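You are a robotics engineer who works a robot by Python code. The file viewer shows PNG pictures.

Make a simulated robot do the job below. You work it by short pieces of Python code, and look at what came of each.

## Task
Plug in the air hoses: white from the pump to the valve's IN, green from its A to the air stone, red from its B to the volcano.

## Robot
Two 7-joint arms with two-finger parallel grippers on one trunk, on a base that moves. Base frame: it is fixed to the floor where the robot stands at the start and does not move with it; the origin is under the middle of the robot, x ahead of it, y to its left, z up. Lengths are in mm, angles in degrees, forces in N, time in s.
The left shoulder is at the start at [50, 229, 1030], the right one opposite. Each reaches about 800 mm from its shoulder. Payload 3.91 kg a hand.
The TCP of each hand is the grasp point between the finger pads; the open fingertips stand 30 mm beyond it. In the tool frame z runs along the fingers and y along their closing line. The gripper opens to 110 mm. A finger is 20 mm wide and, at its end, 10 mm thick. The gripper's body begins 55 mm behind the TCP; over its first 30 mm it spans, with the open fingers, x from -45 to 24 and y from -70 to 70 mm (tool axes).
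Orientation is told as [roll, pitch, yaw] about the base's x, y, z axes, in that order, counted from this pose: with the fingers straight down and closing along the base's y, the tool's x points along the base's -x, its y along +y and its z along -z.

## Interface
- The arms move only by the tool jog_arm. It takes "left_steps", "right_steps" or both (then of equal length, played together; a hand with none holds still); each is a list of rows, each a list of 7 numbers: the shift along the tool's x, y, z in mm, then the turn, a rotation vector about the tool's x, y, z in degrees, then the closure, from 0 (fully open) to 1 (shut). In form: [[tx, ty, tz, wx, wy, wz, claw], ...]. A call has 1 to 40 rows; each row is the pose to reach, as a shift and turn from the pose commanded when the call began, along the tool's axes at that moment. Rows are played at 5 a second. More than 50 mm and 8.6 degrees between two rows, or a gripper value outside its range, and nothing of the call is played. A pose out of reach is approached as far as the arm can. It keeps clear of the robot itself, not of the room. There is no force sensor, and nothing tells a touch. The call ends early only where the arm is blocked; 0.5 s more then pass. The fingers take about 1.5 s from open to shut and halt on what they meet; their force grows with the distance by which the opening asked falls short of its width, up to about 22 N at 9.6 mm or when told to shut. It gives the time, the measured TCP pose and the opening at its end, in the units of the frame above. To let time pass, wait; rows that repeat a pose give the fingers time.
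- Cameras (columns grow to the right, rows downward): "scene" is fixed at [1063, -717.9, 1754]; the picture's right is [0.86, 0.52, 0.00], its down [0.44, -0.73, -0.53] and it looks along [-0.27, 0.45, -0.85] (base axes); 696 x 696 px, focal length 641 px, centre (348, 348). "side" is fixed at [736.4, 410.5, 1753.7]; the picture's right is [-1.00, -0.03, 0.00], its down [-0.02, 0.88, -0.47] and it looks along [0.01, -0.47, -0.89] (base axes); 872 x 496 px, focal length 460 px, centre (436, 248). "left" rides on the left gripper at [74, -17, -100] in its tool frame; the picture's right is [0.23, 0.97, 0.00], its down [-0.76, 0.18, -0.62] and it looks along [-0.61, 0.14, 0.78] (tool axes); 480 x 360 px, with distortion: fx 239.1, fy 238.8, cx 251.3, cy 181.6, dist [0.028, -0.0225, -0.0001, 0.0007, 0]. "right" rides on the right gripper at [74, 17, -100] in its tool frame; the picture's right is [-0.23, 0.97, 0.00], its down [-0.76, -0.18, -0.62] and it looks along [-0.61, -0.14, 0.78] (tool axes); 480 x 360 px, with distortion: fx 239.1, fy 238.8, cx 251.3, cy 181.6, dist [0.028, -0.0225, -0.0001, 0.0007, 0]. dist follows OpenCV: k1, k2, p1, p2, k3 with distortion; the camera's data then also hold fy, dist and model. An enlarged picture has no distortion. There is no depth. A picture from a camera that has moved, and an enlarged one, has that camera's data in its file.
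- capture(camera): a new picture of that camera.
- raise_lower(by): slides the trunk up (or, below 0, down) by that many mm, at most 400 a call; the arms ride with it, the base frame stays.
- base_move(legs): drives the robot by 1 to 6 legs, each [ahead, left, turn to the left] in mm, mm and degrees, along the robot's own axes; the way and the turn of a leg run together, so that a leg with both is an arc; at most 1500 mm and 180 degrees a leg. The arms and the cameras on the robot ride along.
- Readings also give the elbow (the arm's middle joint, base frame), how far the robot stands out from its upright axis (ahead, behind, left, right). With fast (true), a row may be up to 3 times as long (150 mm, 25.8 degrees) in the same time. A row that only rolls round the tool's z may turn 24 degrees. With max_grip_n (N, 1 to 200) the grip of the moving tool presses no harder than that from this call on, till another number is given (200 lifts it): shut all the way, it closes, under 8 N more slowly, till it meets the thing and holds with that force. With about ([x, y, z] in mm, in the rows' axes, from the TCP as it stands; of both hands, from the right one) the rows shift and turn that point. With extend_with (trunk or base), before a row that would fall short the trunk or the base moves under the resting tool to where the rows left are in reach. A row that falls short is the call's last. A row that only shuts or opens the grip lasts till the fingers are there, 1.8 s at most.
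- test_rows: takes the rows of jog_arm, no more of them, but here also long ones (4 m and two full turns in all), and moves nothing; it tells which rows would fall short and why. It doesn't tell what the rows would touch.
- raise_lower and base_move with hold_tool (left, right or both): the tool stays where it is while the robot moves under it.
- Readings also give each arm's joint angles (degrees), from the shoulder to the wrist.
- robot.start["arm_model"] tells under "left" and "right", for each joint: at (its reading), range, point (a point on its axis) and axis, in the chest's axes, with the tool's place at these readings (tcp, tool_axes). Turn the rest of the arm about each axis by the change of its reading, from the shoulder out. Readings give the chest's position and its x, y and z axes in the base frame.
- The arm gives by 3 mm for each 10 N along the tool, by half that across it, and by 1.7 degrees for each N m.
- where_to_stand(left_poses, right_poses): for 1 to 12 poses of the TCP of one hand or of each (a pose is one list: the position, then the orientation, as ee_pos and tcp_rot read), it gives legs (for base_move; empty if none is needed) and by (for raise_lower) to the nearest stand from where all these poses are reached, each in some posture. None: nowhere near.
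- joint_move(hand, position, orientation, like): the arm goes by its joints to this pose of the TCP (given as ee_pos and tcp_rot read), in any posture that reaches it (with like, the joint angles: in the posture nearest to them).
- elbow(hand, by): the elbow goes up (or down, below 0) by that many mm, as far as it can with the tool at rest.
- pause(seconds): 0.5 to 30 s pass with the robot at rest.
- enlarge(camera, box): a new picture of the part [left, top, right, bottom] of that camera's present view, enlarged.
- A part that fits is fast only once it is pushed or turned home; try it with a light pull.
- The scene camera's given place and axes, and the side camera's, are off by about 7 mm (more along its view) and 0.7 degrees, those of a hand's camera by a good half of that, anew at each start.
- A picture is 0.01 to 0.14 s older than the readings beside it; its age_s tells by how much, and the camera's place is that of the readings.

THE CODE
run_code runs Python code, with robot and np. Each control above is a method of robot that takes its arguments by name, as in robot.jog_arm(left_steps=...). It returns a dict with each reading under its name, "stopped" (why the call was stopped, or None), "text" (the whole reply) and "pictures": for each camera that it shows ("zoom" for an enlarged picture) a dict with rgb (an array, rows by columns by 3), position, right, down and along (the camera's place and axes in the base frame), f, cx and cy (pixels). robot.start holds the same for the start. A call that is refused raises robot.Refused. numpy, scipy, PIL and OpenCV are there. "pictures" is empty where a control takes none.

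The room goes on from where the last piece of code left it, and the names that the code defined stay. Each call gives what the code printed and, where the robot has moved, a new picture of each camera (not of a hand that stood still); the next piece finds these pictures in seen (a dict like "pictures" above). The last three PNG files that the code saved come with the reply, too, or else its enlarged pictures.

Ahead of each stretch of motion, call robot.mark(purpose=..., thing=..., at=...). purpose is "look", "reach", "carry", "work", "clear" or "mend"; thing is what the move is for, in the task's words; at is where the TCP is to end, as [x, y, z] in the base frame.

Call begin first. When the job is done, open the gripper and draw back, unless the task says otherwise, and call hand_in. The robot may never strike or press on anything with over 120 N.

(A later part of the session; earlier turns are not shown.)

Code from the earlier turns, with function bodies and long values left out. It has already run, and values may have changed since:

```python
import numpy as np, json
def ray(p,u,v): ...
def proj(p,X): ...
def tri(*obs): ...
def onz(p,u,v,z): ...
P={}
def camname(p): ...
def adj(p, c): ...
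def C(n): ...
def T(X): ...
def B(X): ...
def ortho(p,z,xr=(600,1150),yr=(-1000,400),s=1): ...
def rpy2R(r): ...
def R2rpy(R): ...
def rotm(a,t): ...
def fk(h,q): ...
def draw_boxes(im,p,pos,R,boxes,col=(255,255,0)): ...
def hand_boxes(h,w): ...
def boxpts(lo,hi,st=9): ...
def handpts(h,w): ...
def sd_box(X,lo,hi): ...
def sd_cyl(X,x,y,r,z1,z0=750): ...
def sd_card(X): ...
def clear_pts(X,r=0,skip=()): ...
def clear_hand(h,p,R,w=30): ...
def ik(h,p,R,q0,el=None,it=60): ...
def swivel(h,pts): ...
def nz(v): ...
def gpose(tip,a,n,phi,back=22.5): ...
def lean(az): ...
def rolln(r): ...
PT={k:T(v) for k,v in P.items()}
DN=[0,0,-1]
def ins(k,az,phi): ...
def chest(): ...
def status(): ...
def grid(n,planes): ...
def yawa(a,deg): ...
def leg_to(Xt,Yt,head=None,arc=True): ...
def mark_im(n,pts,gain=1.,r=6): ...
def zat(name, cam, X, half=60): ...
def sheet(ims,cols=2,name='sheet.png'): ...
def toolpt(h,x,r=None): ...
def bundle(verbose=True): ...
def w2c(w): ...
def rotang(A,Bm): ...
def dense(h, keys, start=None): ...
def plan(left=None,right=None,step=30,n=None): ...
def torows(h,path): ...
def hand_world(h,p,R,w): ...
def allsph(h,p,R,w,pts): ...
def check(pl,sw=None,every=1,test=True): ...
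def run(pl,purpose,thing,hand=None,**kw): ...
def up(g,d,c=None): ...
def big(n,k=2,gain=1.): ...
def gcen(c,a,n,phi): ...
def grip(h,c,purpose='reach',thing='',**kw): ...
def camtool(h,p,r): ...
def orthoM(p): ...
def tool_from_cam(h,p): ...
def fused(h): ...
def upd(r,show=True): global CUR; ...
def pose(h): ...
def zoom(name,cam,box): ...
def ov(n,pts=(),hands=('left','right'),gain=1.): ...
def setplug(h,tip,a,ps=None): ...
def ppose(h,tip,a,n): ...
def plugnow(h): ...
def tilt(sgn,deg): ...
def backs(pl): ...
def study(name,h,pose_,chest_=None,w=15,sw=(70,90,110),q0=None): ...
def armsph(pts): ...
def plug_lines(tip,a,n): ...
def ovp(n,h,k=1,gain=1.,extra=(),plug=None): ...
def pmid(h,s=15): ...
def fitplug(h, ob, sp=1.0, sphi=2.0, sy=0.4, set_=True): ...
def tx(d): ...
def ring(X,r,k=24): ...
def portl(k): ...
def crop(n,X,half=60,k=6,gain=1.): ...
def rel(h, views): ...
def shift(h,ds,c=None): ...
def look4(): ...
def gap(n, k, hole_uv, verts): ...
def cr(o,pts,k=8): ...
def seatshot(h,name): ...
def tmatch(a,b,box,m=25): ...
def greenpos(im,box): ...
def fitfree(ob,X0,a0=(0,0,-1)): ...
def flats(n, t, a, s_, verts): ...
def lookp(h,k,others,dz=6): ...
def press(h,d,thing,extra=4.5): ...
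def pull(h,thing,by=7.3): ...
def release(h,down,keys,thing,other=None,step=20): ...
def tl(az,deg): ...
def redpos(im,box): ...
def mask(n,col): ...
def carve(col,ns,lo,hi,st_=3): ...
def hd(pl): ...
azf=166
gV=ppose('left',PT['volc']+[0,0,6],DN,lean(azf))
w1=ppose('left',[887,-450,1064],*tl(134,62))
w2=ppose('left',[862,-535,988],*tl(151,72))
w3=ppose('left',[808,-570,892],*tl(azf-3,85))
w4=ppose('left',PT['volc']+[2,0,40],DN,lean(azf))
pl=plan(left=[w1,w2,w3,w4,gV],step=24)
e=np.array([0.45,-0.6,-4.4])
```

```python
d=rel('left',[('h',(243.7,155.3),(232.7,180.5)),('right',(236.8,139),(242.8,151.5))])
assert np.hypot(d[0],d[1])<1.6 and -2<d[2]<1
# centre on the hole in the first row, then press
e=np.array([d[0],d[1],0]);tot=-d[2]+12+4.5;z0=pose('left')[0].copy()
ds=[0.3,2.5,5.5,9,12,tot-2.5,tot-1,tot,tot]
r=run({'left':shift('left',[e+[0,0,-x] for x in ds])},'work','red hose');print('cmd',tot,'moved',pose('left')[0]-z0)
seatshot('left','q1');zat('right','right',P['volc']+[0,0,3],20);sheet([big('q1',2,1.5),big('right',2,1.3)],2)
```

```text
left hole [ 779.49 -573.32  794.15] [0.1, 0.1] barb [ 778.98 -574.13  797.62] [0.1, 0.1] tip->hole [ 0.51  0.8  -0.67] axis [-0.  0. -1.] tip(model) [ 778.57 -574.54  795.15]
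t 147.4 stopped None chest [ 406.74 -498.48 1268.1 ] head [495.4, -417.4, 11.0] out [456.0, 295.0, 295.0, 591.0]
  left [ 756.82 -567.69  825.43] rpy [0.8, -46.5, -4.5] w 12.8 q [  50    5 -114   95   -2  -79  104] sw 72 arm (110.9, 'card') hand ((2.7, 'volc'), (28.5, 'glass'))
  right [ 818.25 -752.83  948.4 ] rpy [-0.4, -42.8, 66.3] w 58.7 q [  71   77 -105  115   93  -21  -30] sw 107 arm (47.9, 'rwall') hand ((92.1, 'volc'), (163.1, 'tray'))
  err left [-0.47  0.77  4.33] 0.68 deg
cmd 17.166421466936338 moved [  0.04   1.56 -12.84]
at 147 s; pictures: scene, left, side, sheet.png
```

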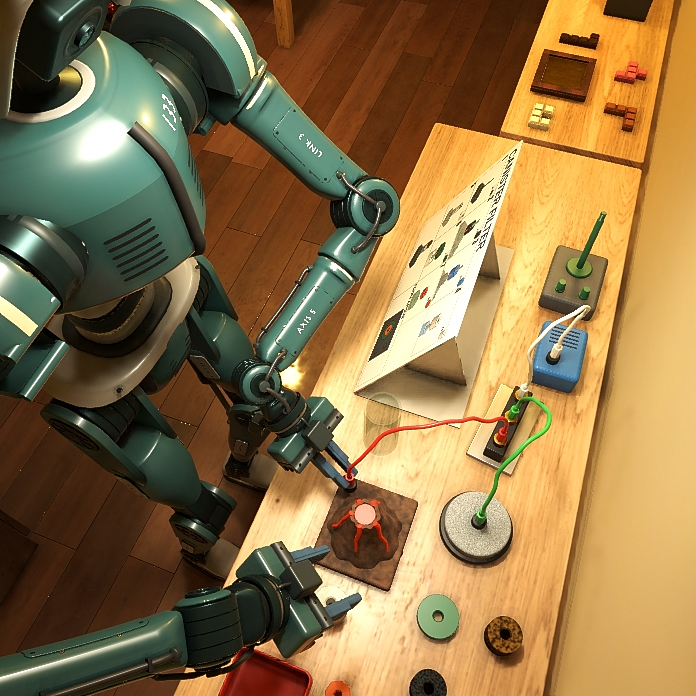

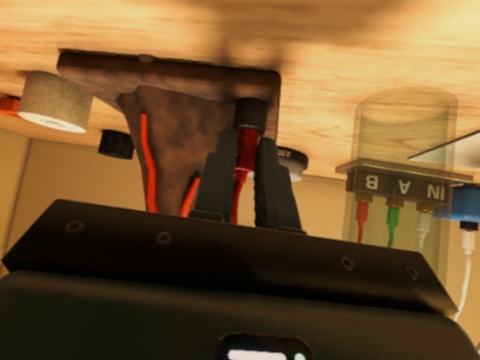

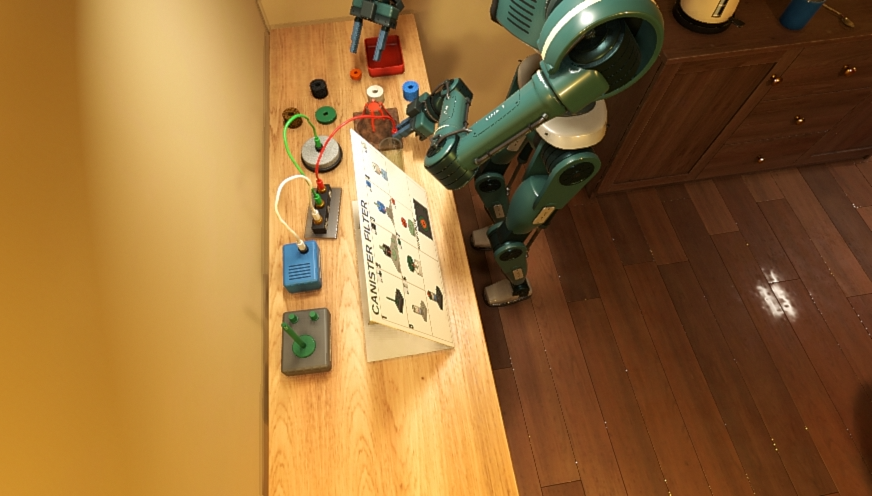

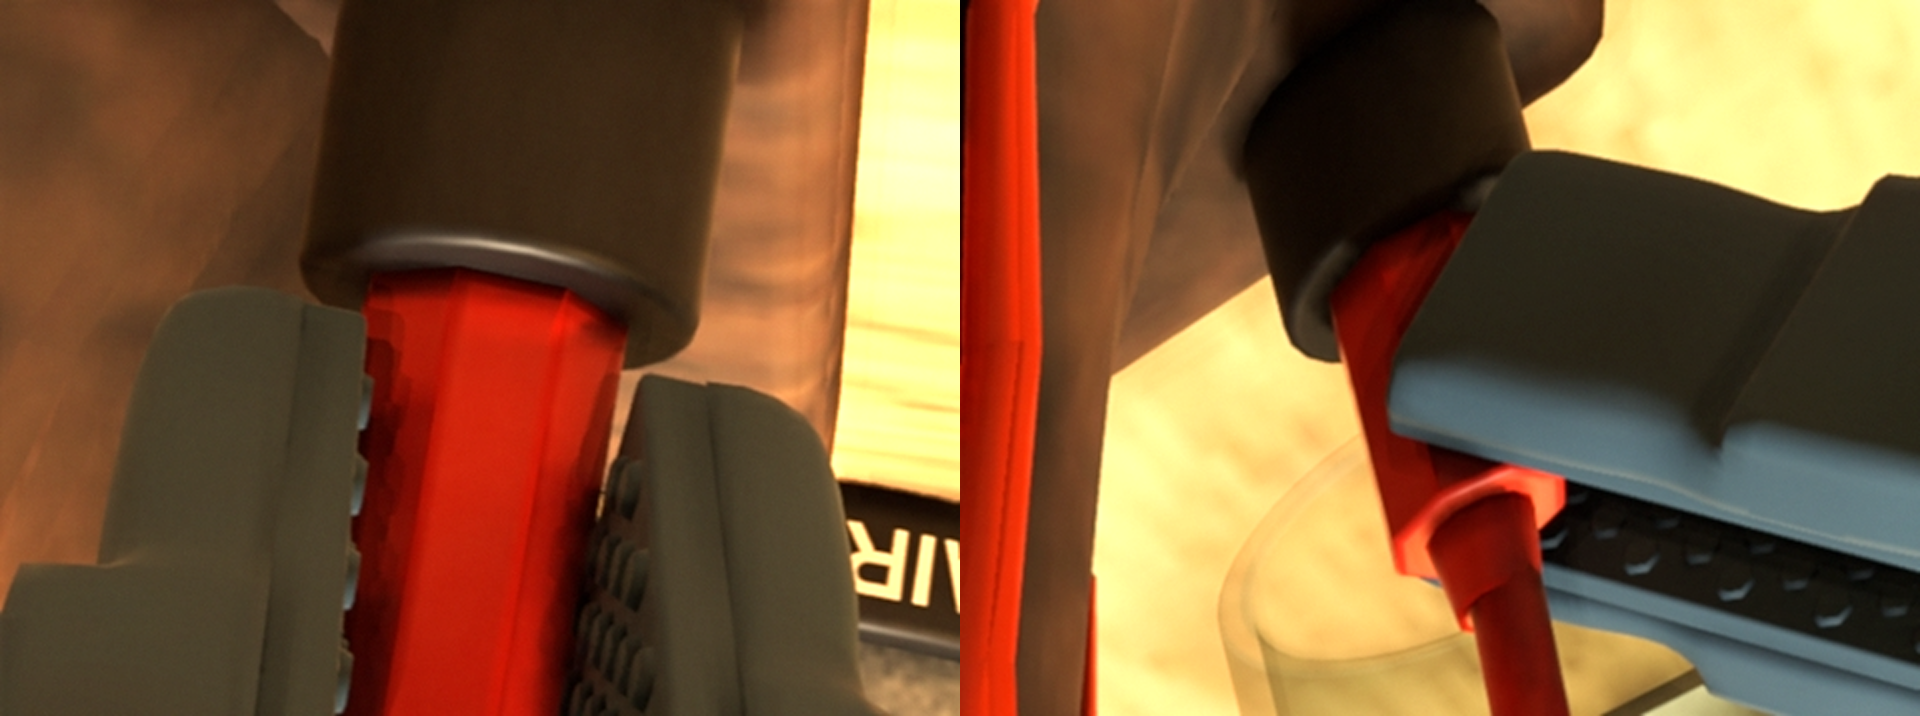

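```python
box=None
pull('left','red hose',7.1)
zat('right2','right',P['volc']+[0,0,3],20)
sheet([big('q0',2,1.5),big('q2',2,1.5),big('right',2,1.3),big('right2',2,1.3)],2)
```

```text
t 148.3 stopped None chest [ 407.07 -501.09 1267.7 ] head [495.4, -417.4, 11.0] out [457.0, 295.0, 295.0, 592.0]
  left [ 757.54 -567.17  825.63] rpy [0.8, -45.5, -4.5] w 12.8 q [  50    5 -114   95   -1  -79  103] sw 72 arm (110.2, 'card') hand ((2.7, 'volc'), (27.0, 'glass'))
  right [ 818.16 -753.42  947.96] rpy [-0.4, -43.0, 66.3] w 58.7 q [  71   77 -105  115   93  -21  -30] sw 107 arm (45.1, 'rwall') hand ((92.2, 'volc'), (162.5, 'tray'))
  err left [ 0.71  0.52 -6.9 ] 0.98 deg
moved [0.71 0.52 0.2 ]
collar shift mm -0.006720430107526881 (array([-0.31, -0.06]), 0.99)
at 148 s; pictures: scene, side, sheet.png
```

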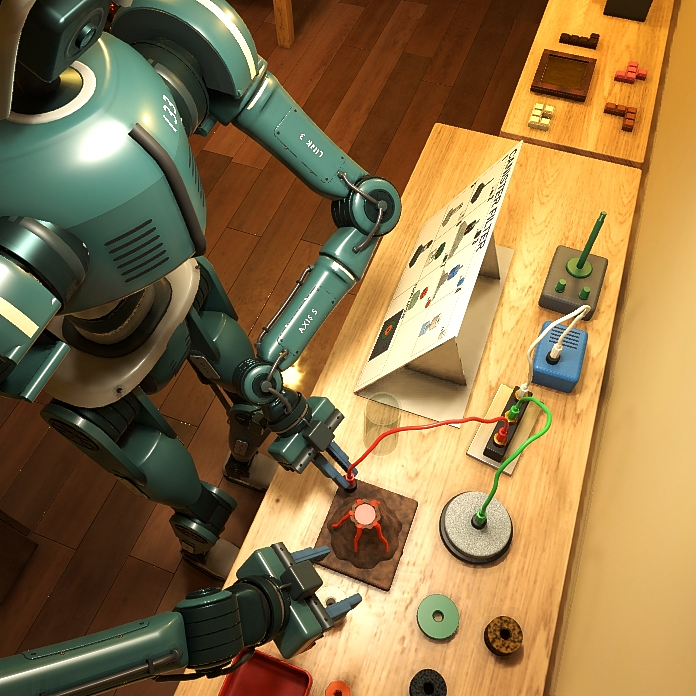

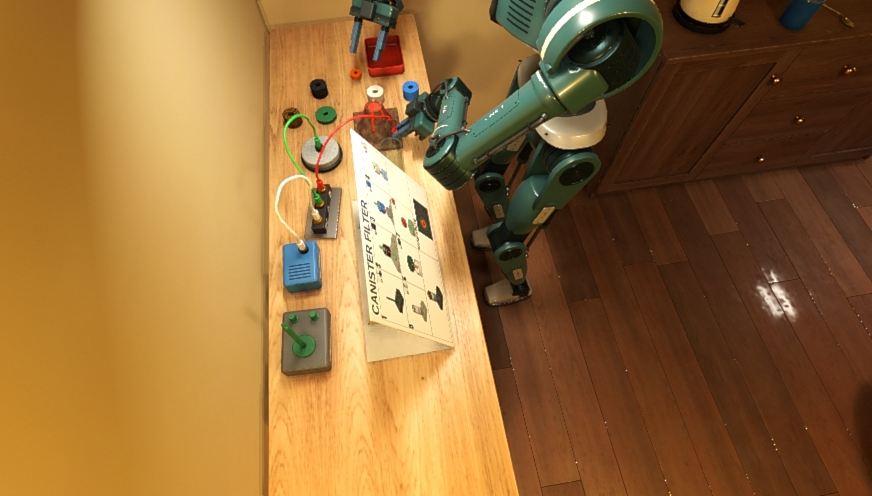

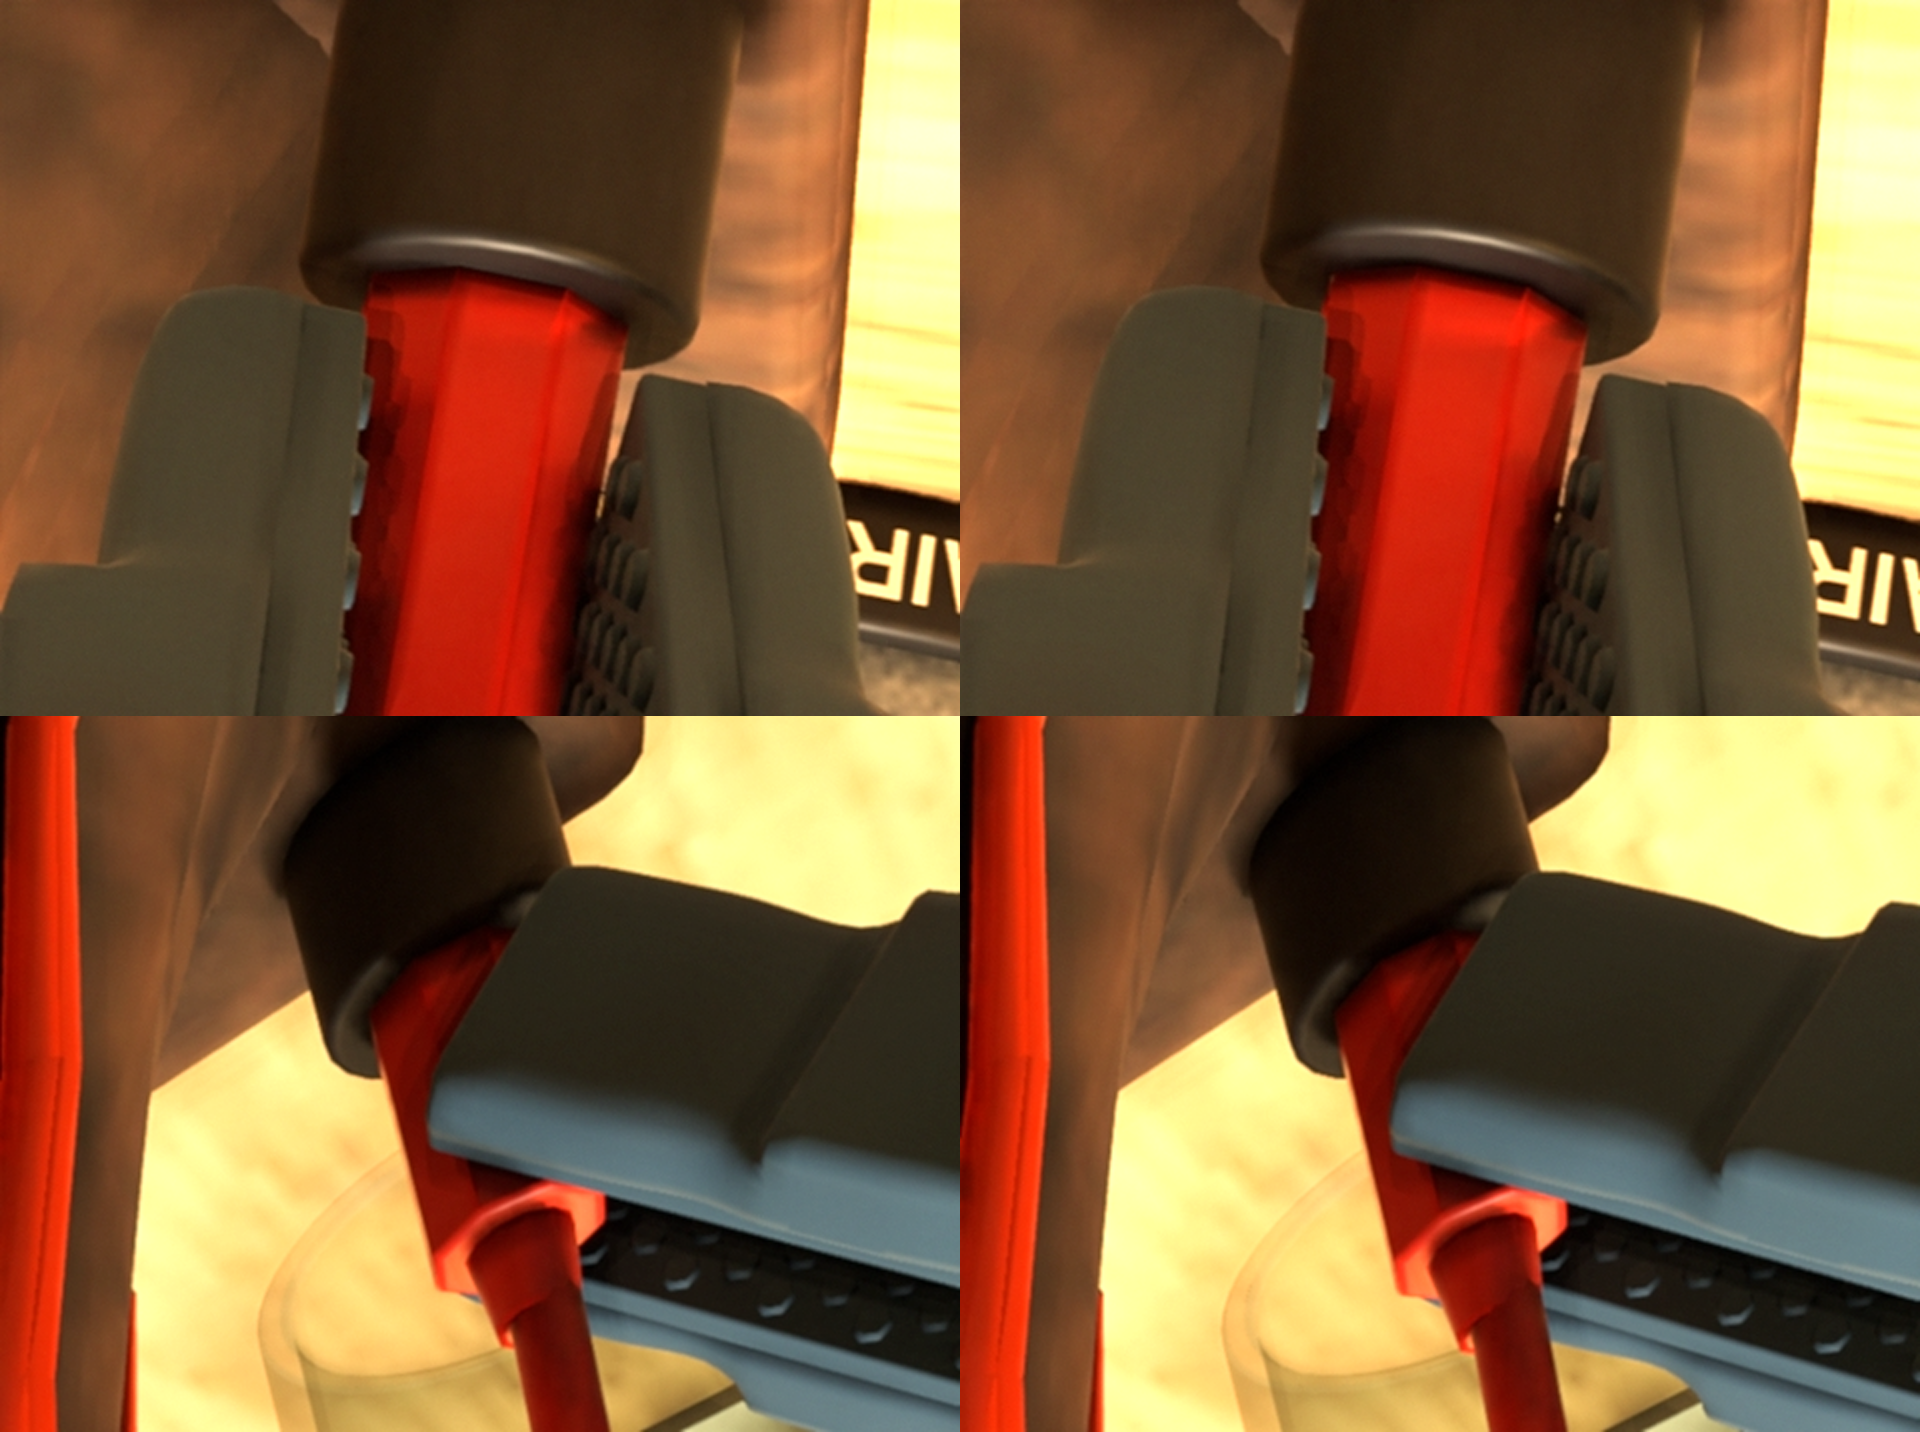

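```python
p,R=pose('left');n=np.array(lean(166))
k1=(p+n*24+[0,0,16],R,w2c(32))
R2=ppose('left',[0,0,0],*tl(164,84))[1];R3=ppose('left',[0,0,0],*tl(158,68))[1]
k2=(p+n*42+[0,0,70],R2,w2c(45))
k3=(np.array([708,-535,985.]),R3,w2c(60))
pl=release('left',2.5,[k1,k2,k3],'red hose',step=22)
check(pl,every=1)
```

```text
0 | l [ 758 -567  823] e0 sw72 q[-114   95   -1  -79  103] fin(0.2, volc) body(26.8, glass) arm(110.3, card) | L-R 134
 1 | l [ 758 -567  823] e0 sw72 q[-114   95   -1  -79  103] fin(2.1, volc) body(26.8, glass) arm(110.3, card) | L-R 134
 2 | l [ 758 -567  823] e0 sw72 q[-114   95   -1  -79  103] fin(4.6, volc) body(26.8, glass) arm(110.3, card) | L-R 134
 3 | l [ 754 -566  827] e0 sw72 q[-114   96   -1  -80  103] fin(8.4, volc) body(29.9, glass) arm(110.3, card) | L-R 136
 4 | l [ 743 -564  833] e0 sw71 q[-114   99   -2  -82  103] fin(18.9, volc) body(39.1, glass) arm(110.8, card) | L-R 143
 5 | l [ 732 -561  845] e0 sw70 q[-114  103   -1  -85  103] fin(34.6, volc) body(51.5, glass) arm(110.9, card) | L-R 150
 6 | l [ 725 -559  861] e0 sw70 q[-113  107    2  -87  101] fin(45.7, glass) body(64.2, glass) arm(110.0, card) | L-R 152
 7 | l [ 720 -558  880] e0 sw69 q[-111  111    5  -89   99] fin(46.2, glass) body(79.2, glass) arm(109.1, card) | L-R 148
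 8 | l [ 716 -557  899] e0 sw69 q[-109  114    9  -91   97] fin(45.4, glass) body(93.5, glass) arm(108.3, card) | L-R 145
 9 | l [ 714 -554  917] e0 sw70 q[-106  117   15  -92   95] fin(48.4, glass) body(107.3, glass) arm(107.8, card) | L-R 144
10 | l [ 711 -550  935] e0 sw70 q[-103  120   21  -93   92] fin(55.6, glass) body(122.0, glass) arm(107.8, card) | L-R 146
11 | l [ 709 -545  952] e0 sw70 q[-100  122   27  -94   90] fin(65.4, glass) body(137.5, glass) arm(108.2, card) | L-R 151
12 | l [ 708 -540  970] e0 sw70 q[-96 124  34 -96  87] fin(77.0, glass) body(148.4, card) arm(109.2, card) | L-R 155
13 | l [ 708 -536  981] e0 sw70 q[-94 125  38 -96  86] fin(85.3, glass) body(150.2, card) arm(110.4, card) | L-R 159
14 | l [ 708 -535  985] e0 sw71 q[-93 125  39 -97  85] fin(88.2, glass) body(150.7, card) arm(110.9, card) | L-R 160
every row is in reach
at 148 s; pictures: scene, side
```

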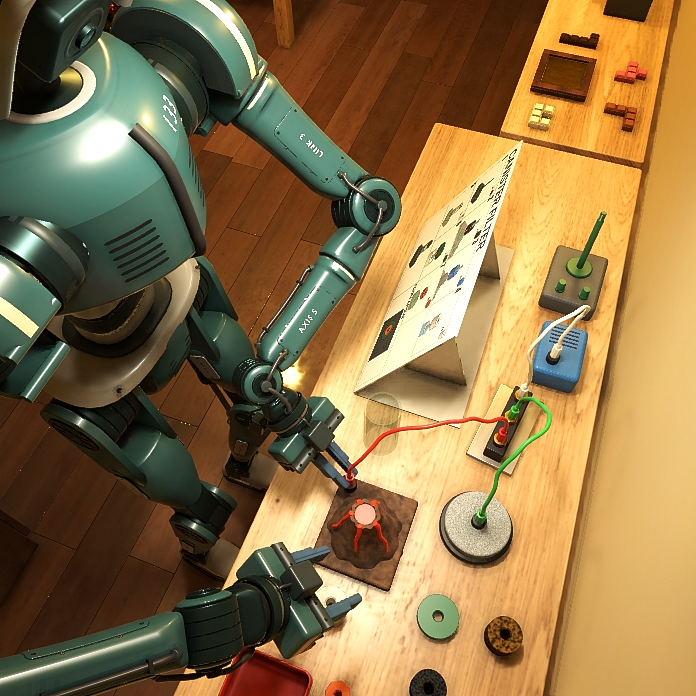

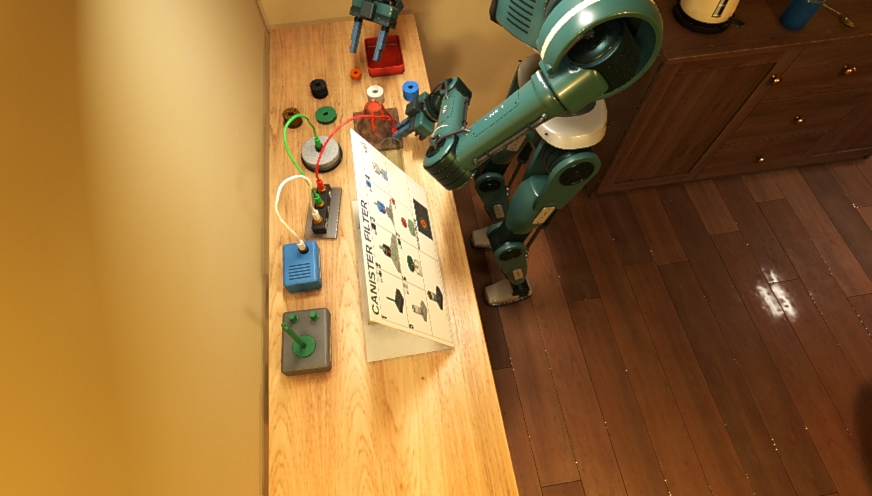

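```python
r=run(pl,'clear','red hose')
zat('a','scene',B(np.array([1000,-340,840.])),110);zat('b','scene',B(np.array([880,-560,830.])),140)
zat('c','side',B(np.array([1000,-400,850.])),200);zat('v','right',P['volc']+[0,0,15],40)
sheet([big('a',1,1.0),big('b',1,1.0),big('c',1,1.0),big('v',2,1.3)],2)
```

```text
t 152.4 stopped None chest [ 406.9  -500.95 1268.1 ] head [495.4, -417.4, 11.0] out [457.0, 295.0, 335.0, 591.0]
  left [ 707.34 -534.39  987.59] rpy [0.7, -24.1, -12.5] w 59.3 q [ 63  12 -93 125  39 -97  86] sw 70 arm (111.0, 'card') hand ((90.8, 'glass'), (152.7, 'card'))
  right [ 818.11 -753.35  947.81] rpy [-0.4, -42.9, 66.2] w 58.7 q [  71   77 -105  115   93  -21  -30] sw 107 arm (45.4, 'rwall') hand ((92.0, 'volc'), (162.5, 'tray'))
  err left [-0.66  0.61  2.59] 0.45 deg
at 152 s; pictures: scene, left, side, sheet.png
```

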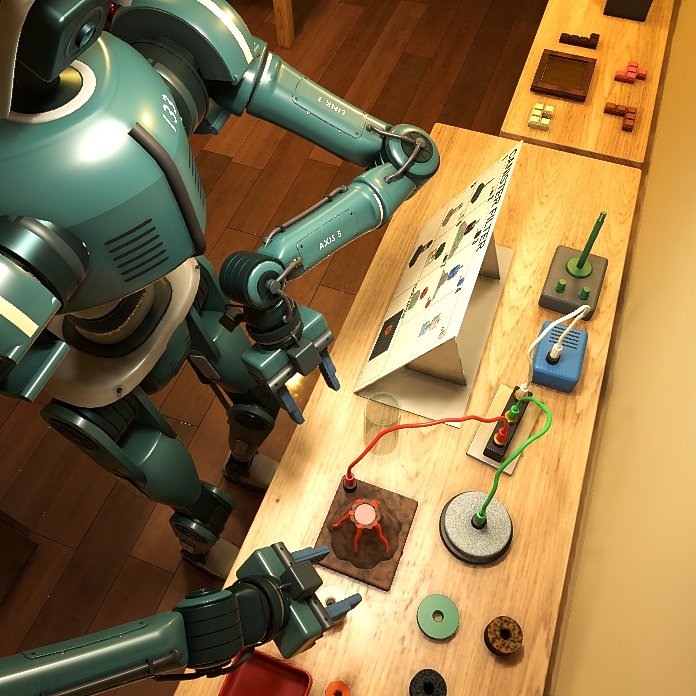

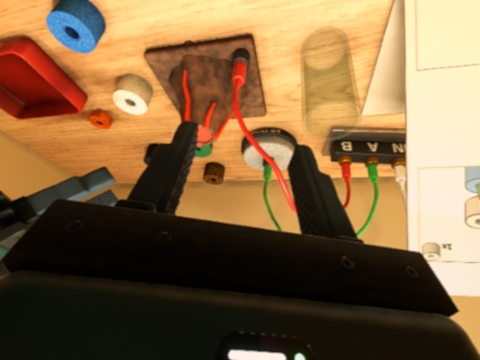

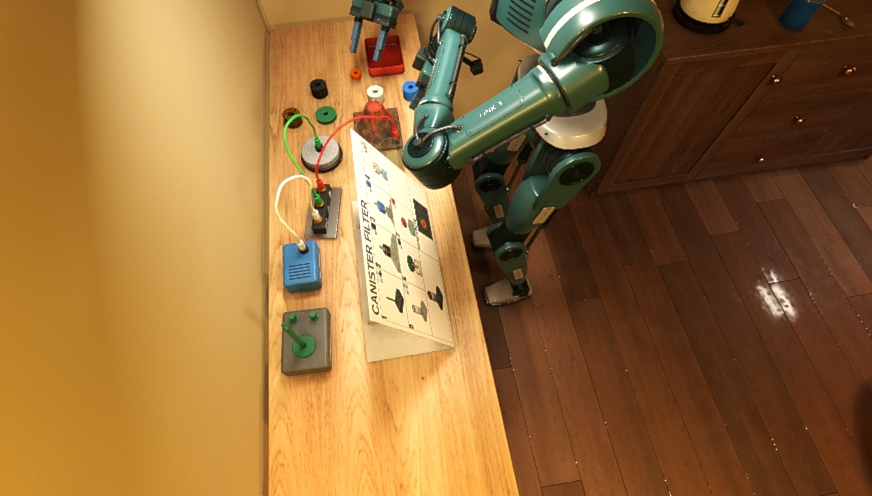

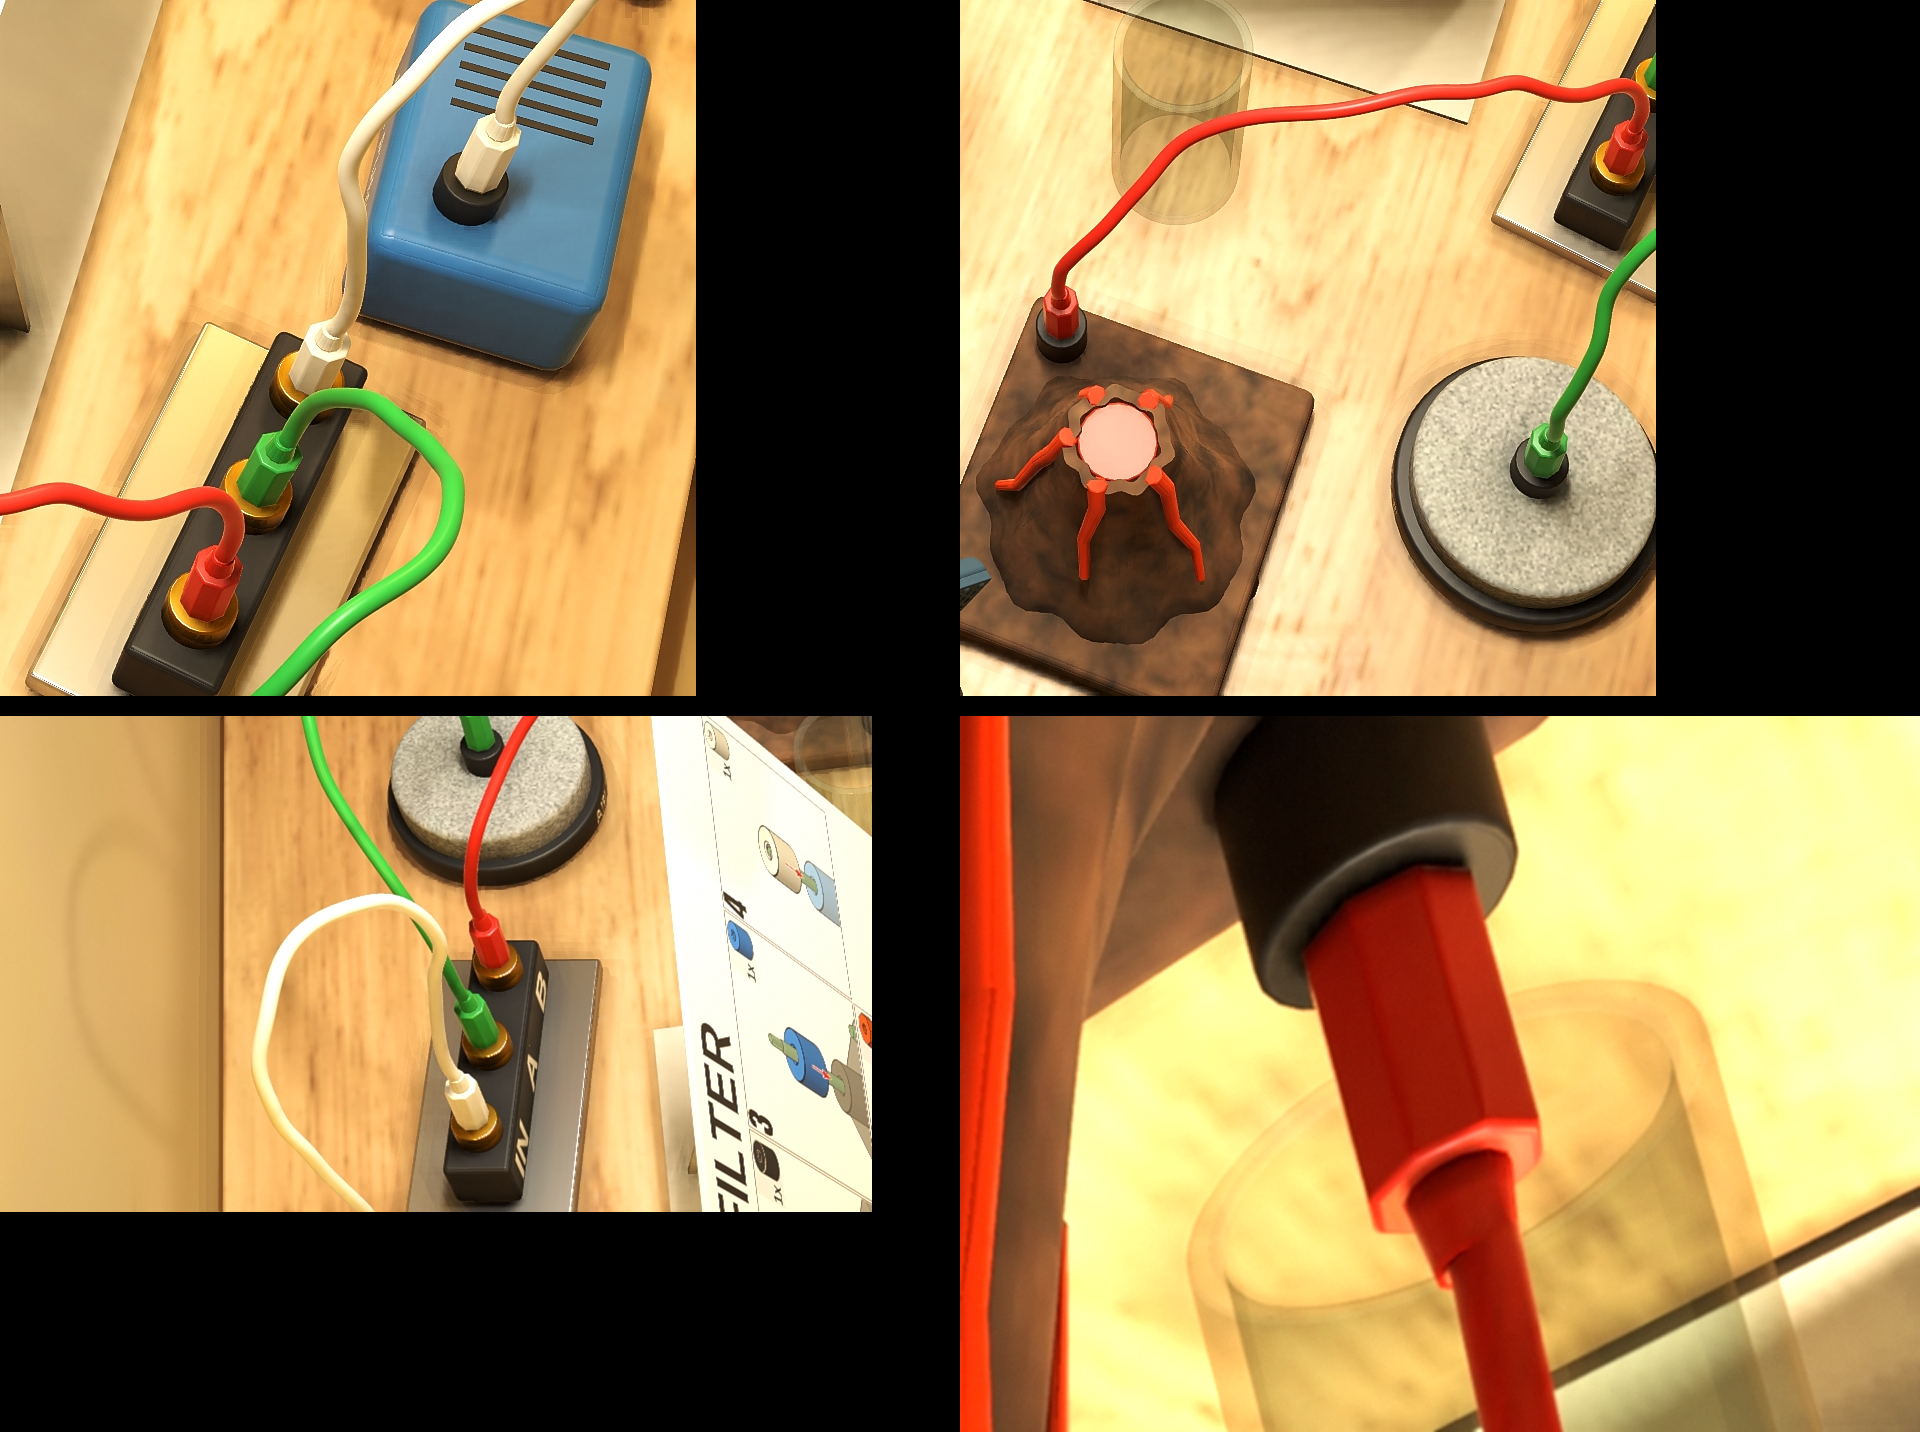

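```python
zat('a','left',P['A']+[0,0,10],70);zat('b','left',P['stone']+[0,0,10],40);zat('c','right',P['stone']+[0,0,10],40);zat('e','side',P['pump']+[0,0,10],40)
sheet([big('a',2,1.2),big('b',2,1.2),big('c',2,1.2),big('e',1,1.0)],2,'seats.png')
s0=robot.start['pictures']['scene']['rgb'];s1=robot.capture(camera='scene')['pictures']['scene']['rgb']
sheet([s0,s1],2,'cmp.png')
```

```text
at 152 s; pictures: seats.png, cmp.png
```

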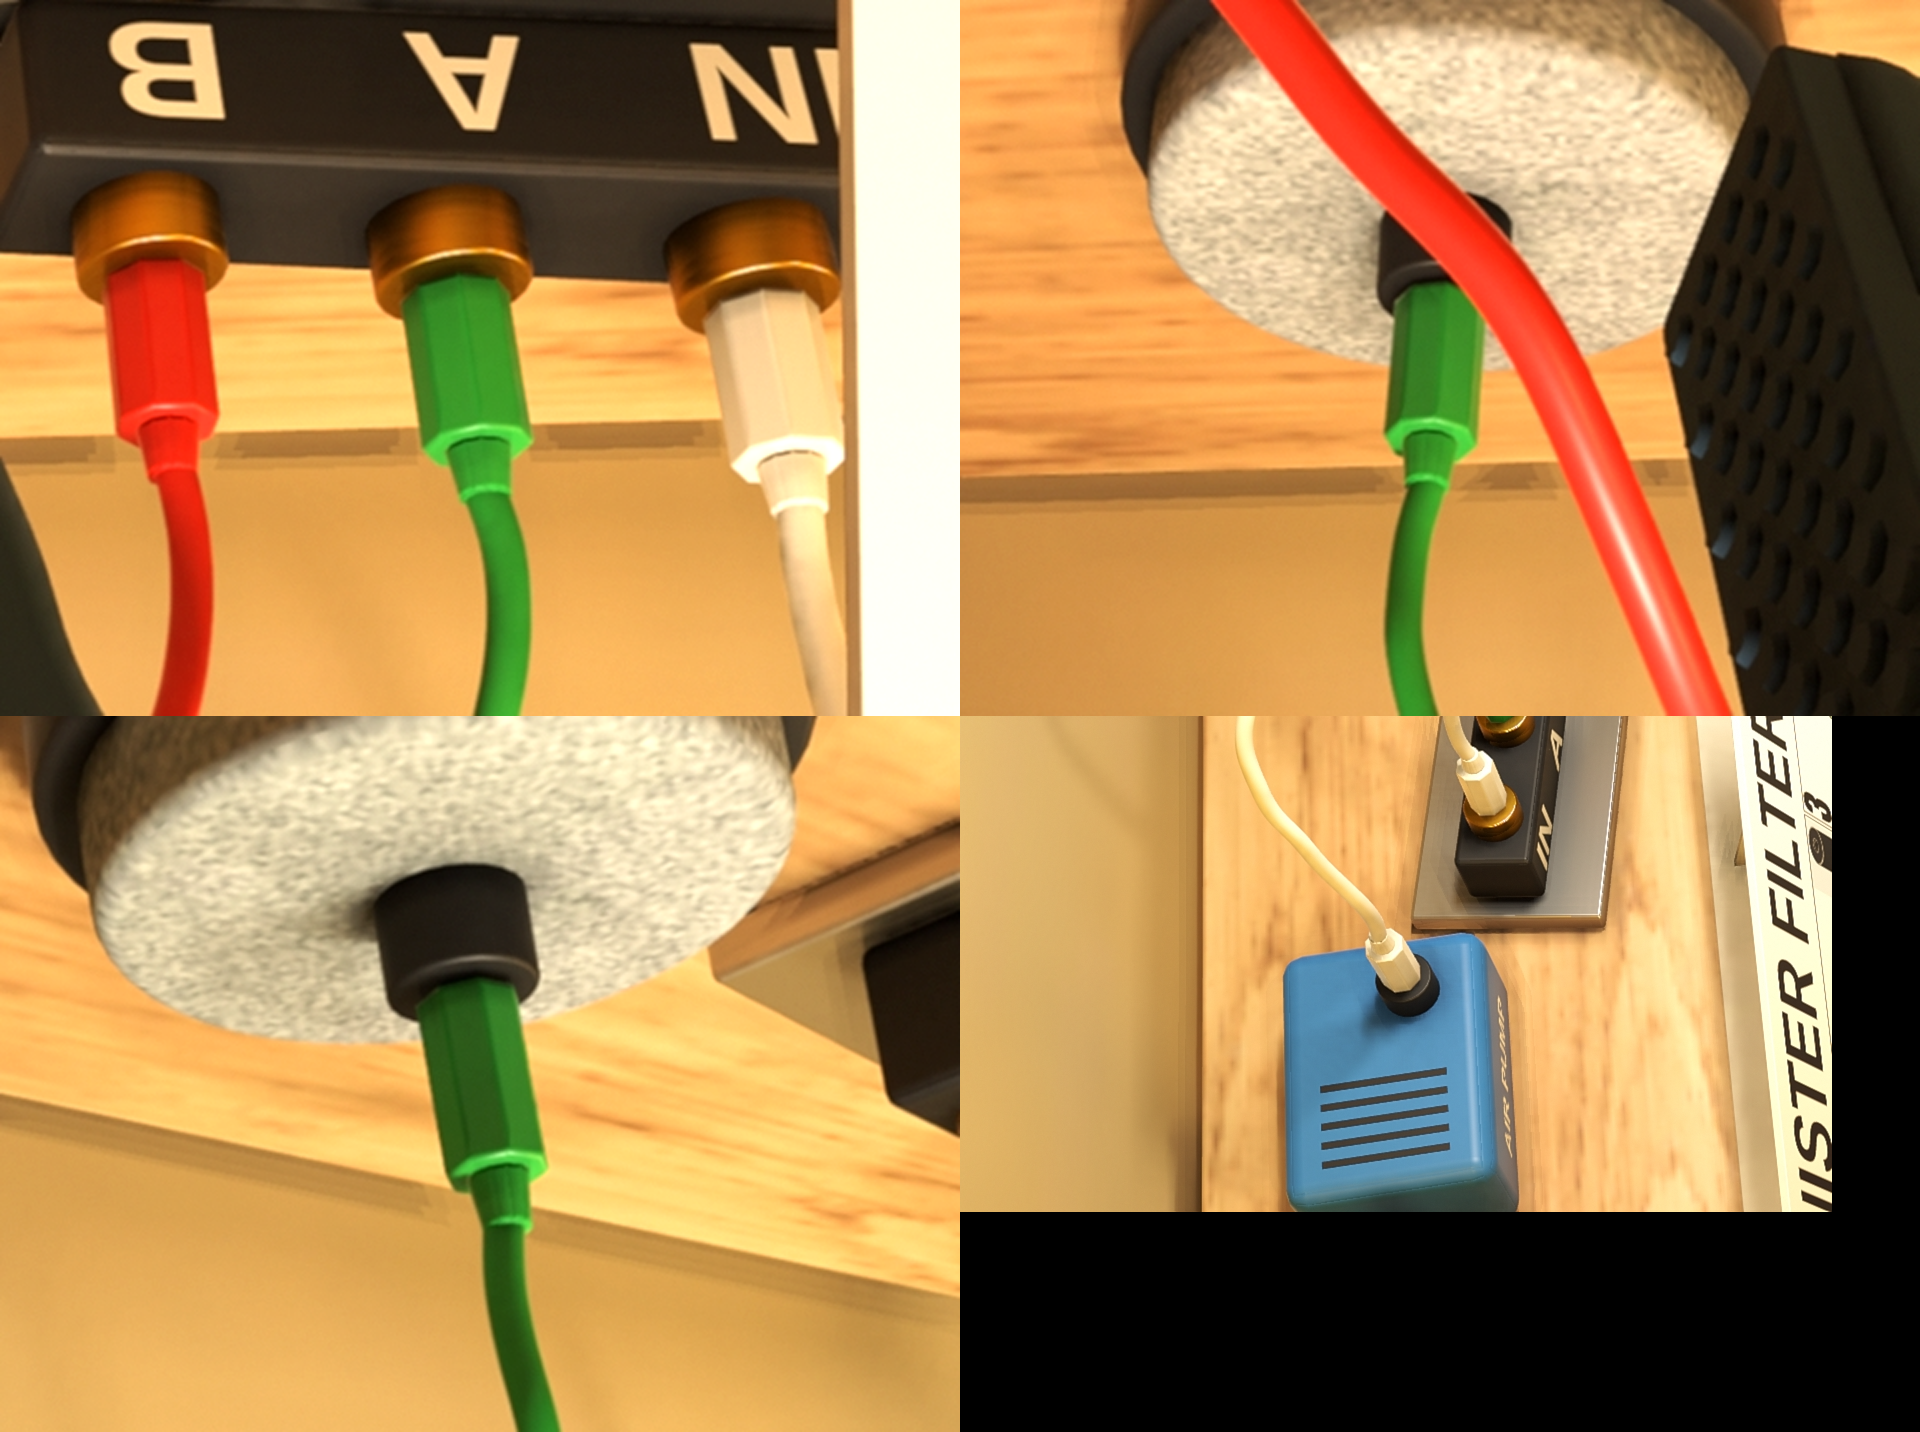

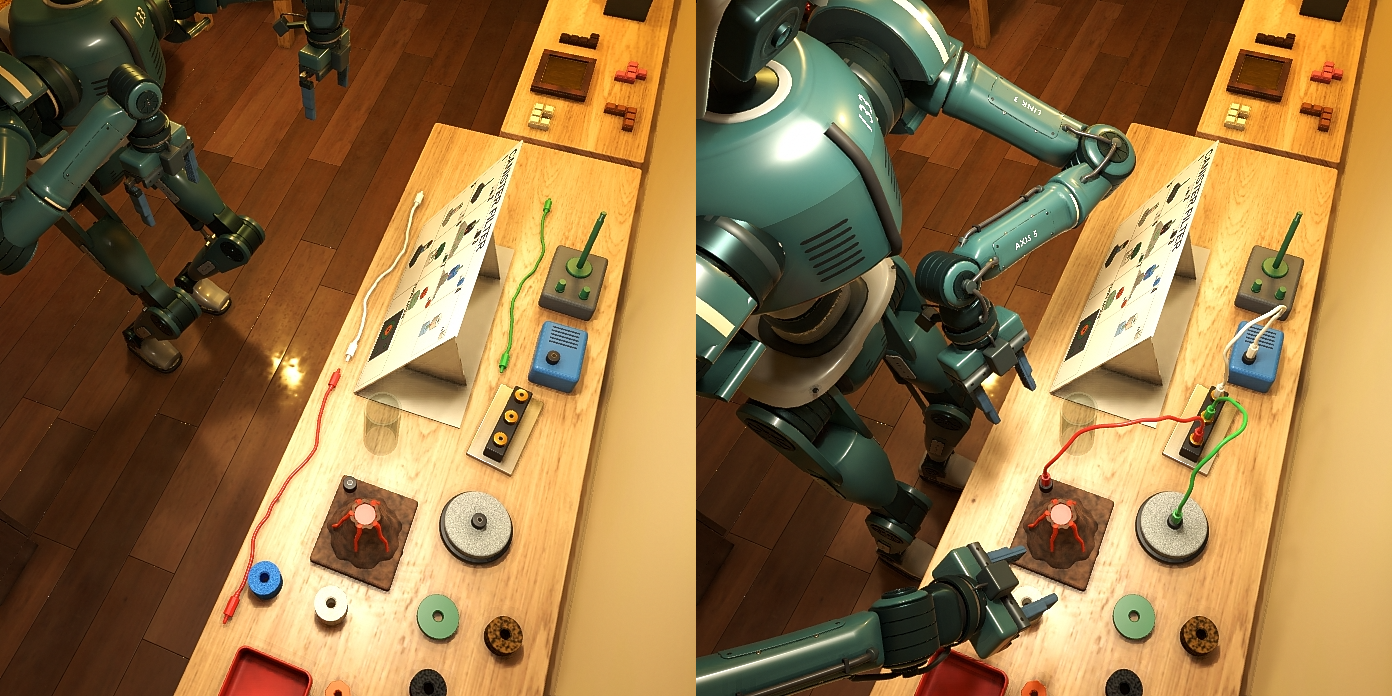

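Request:
hand_in()

```text
Handed in.
```

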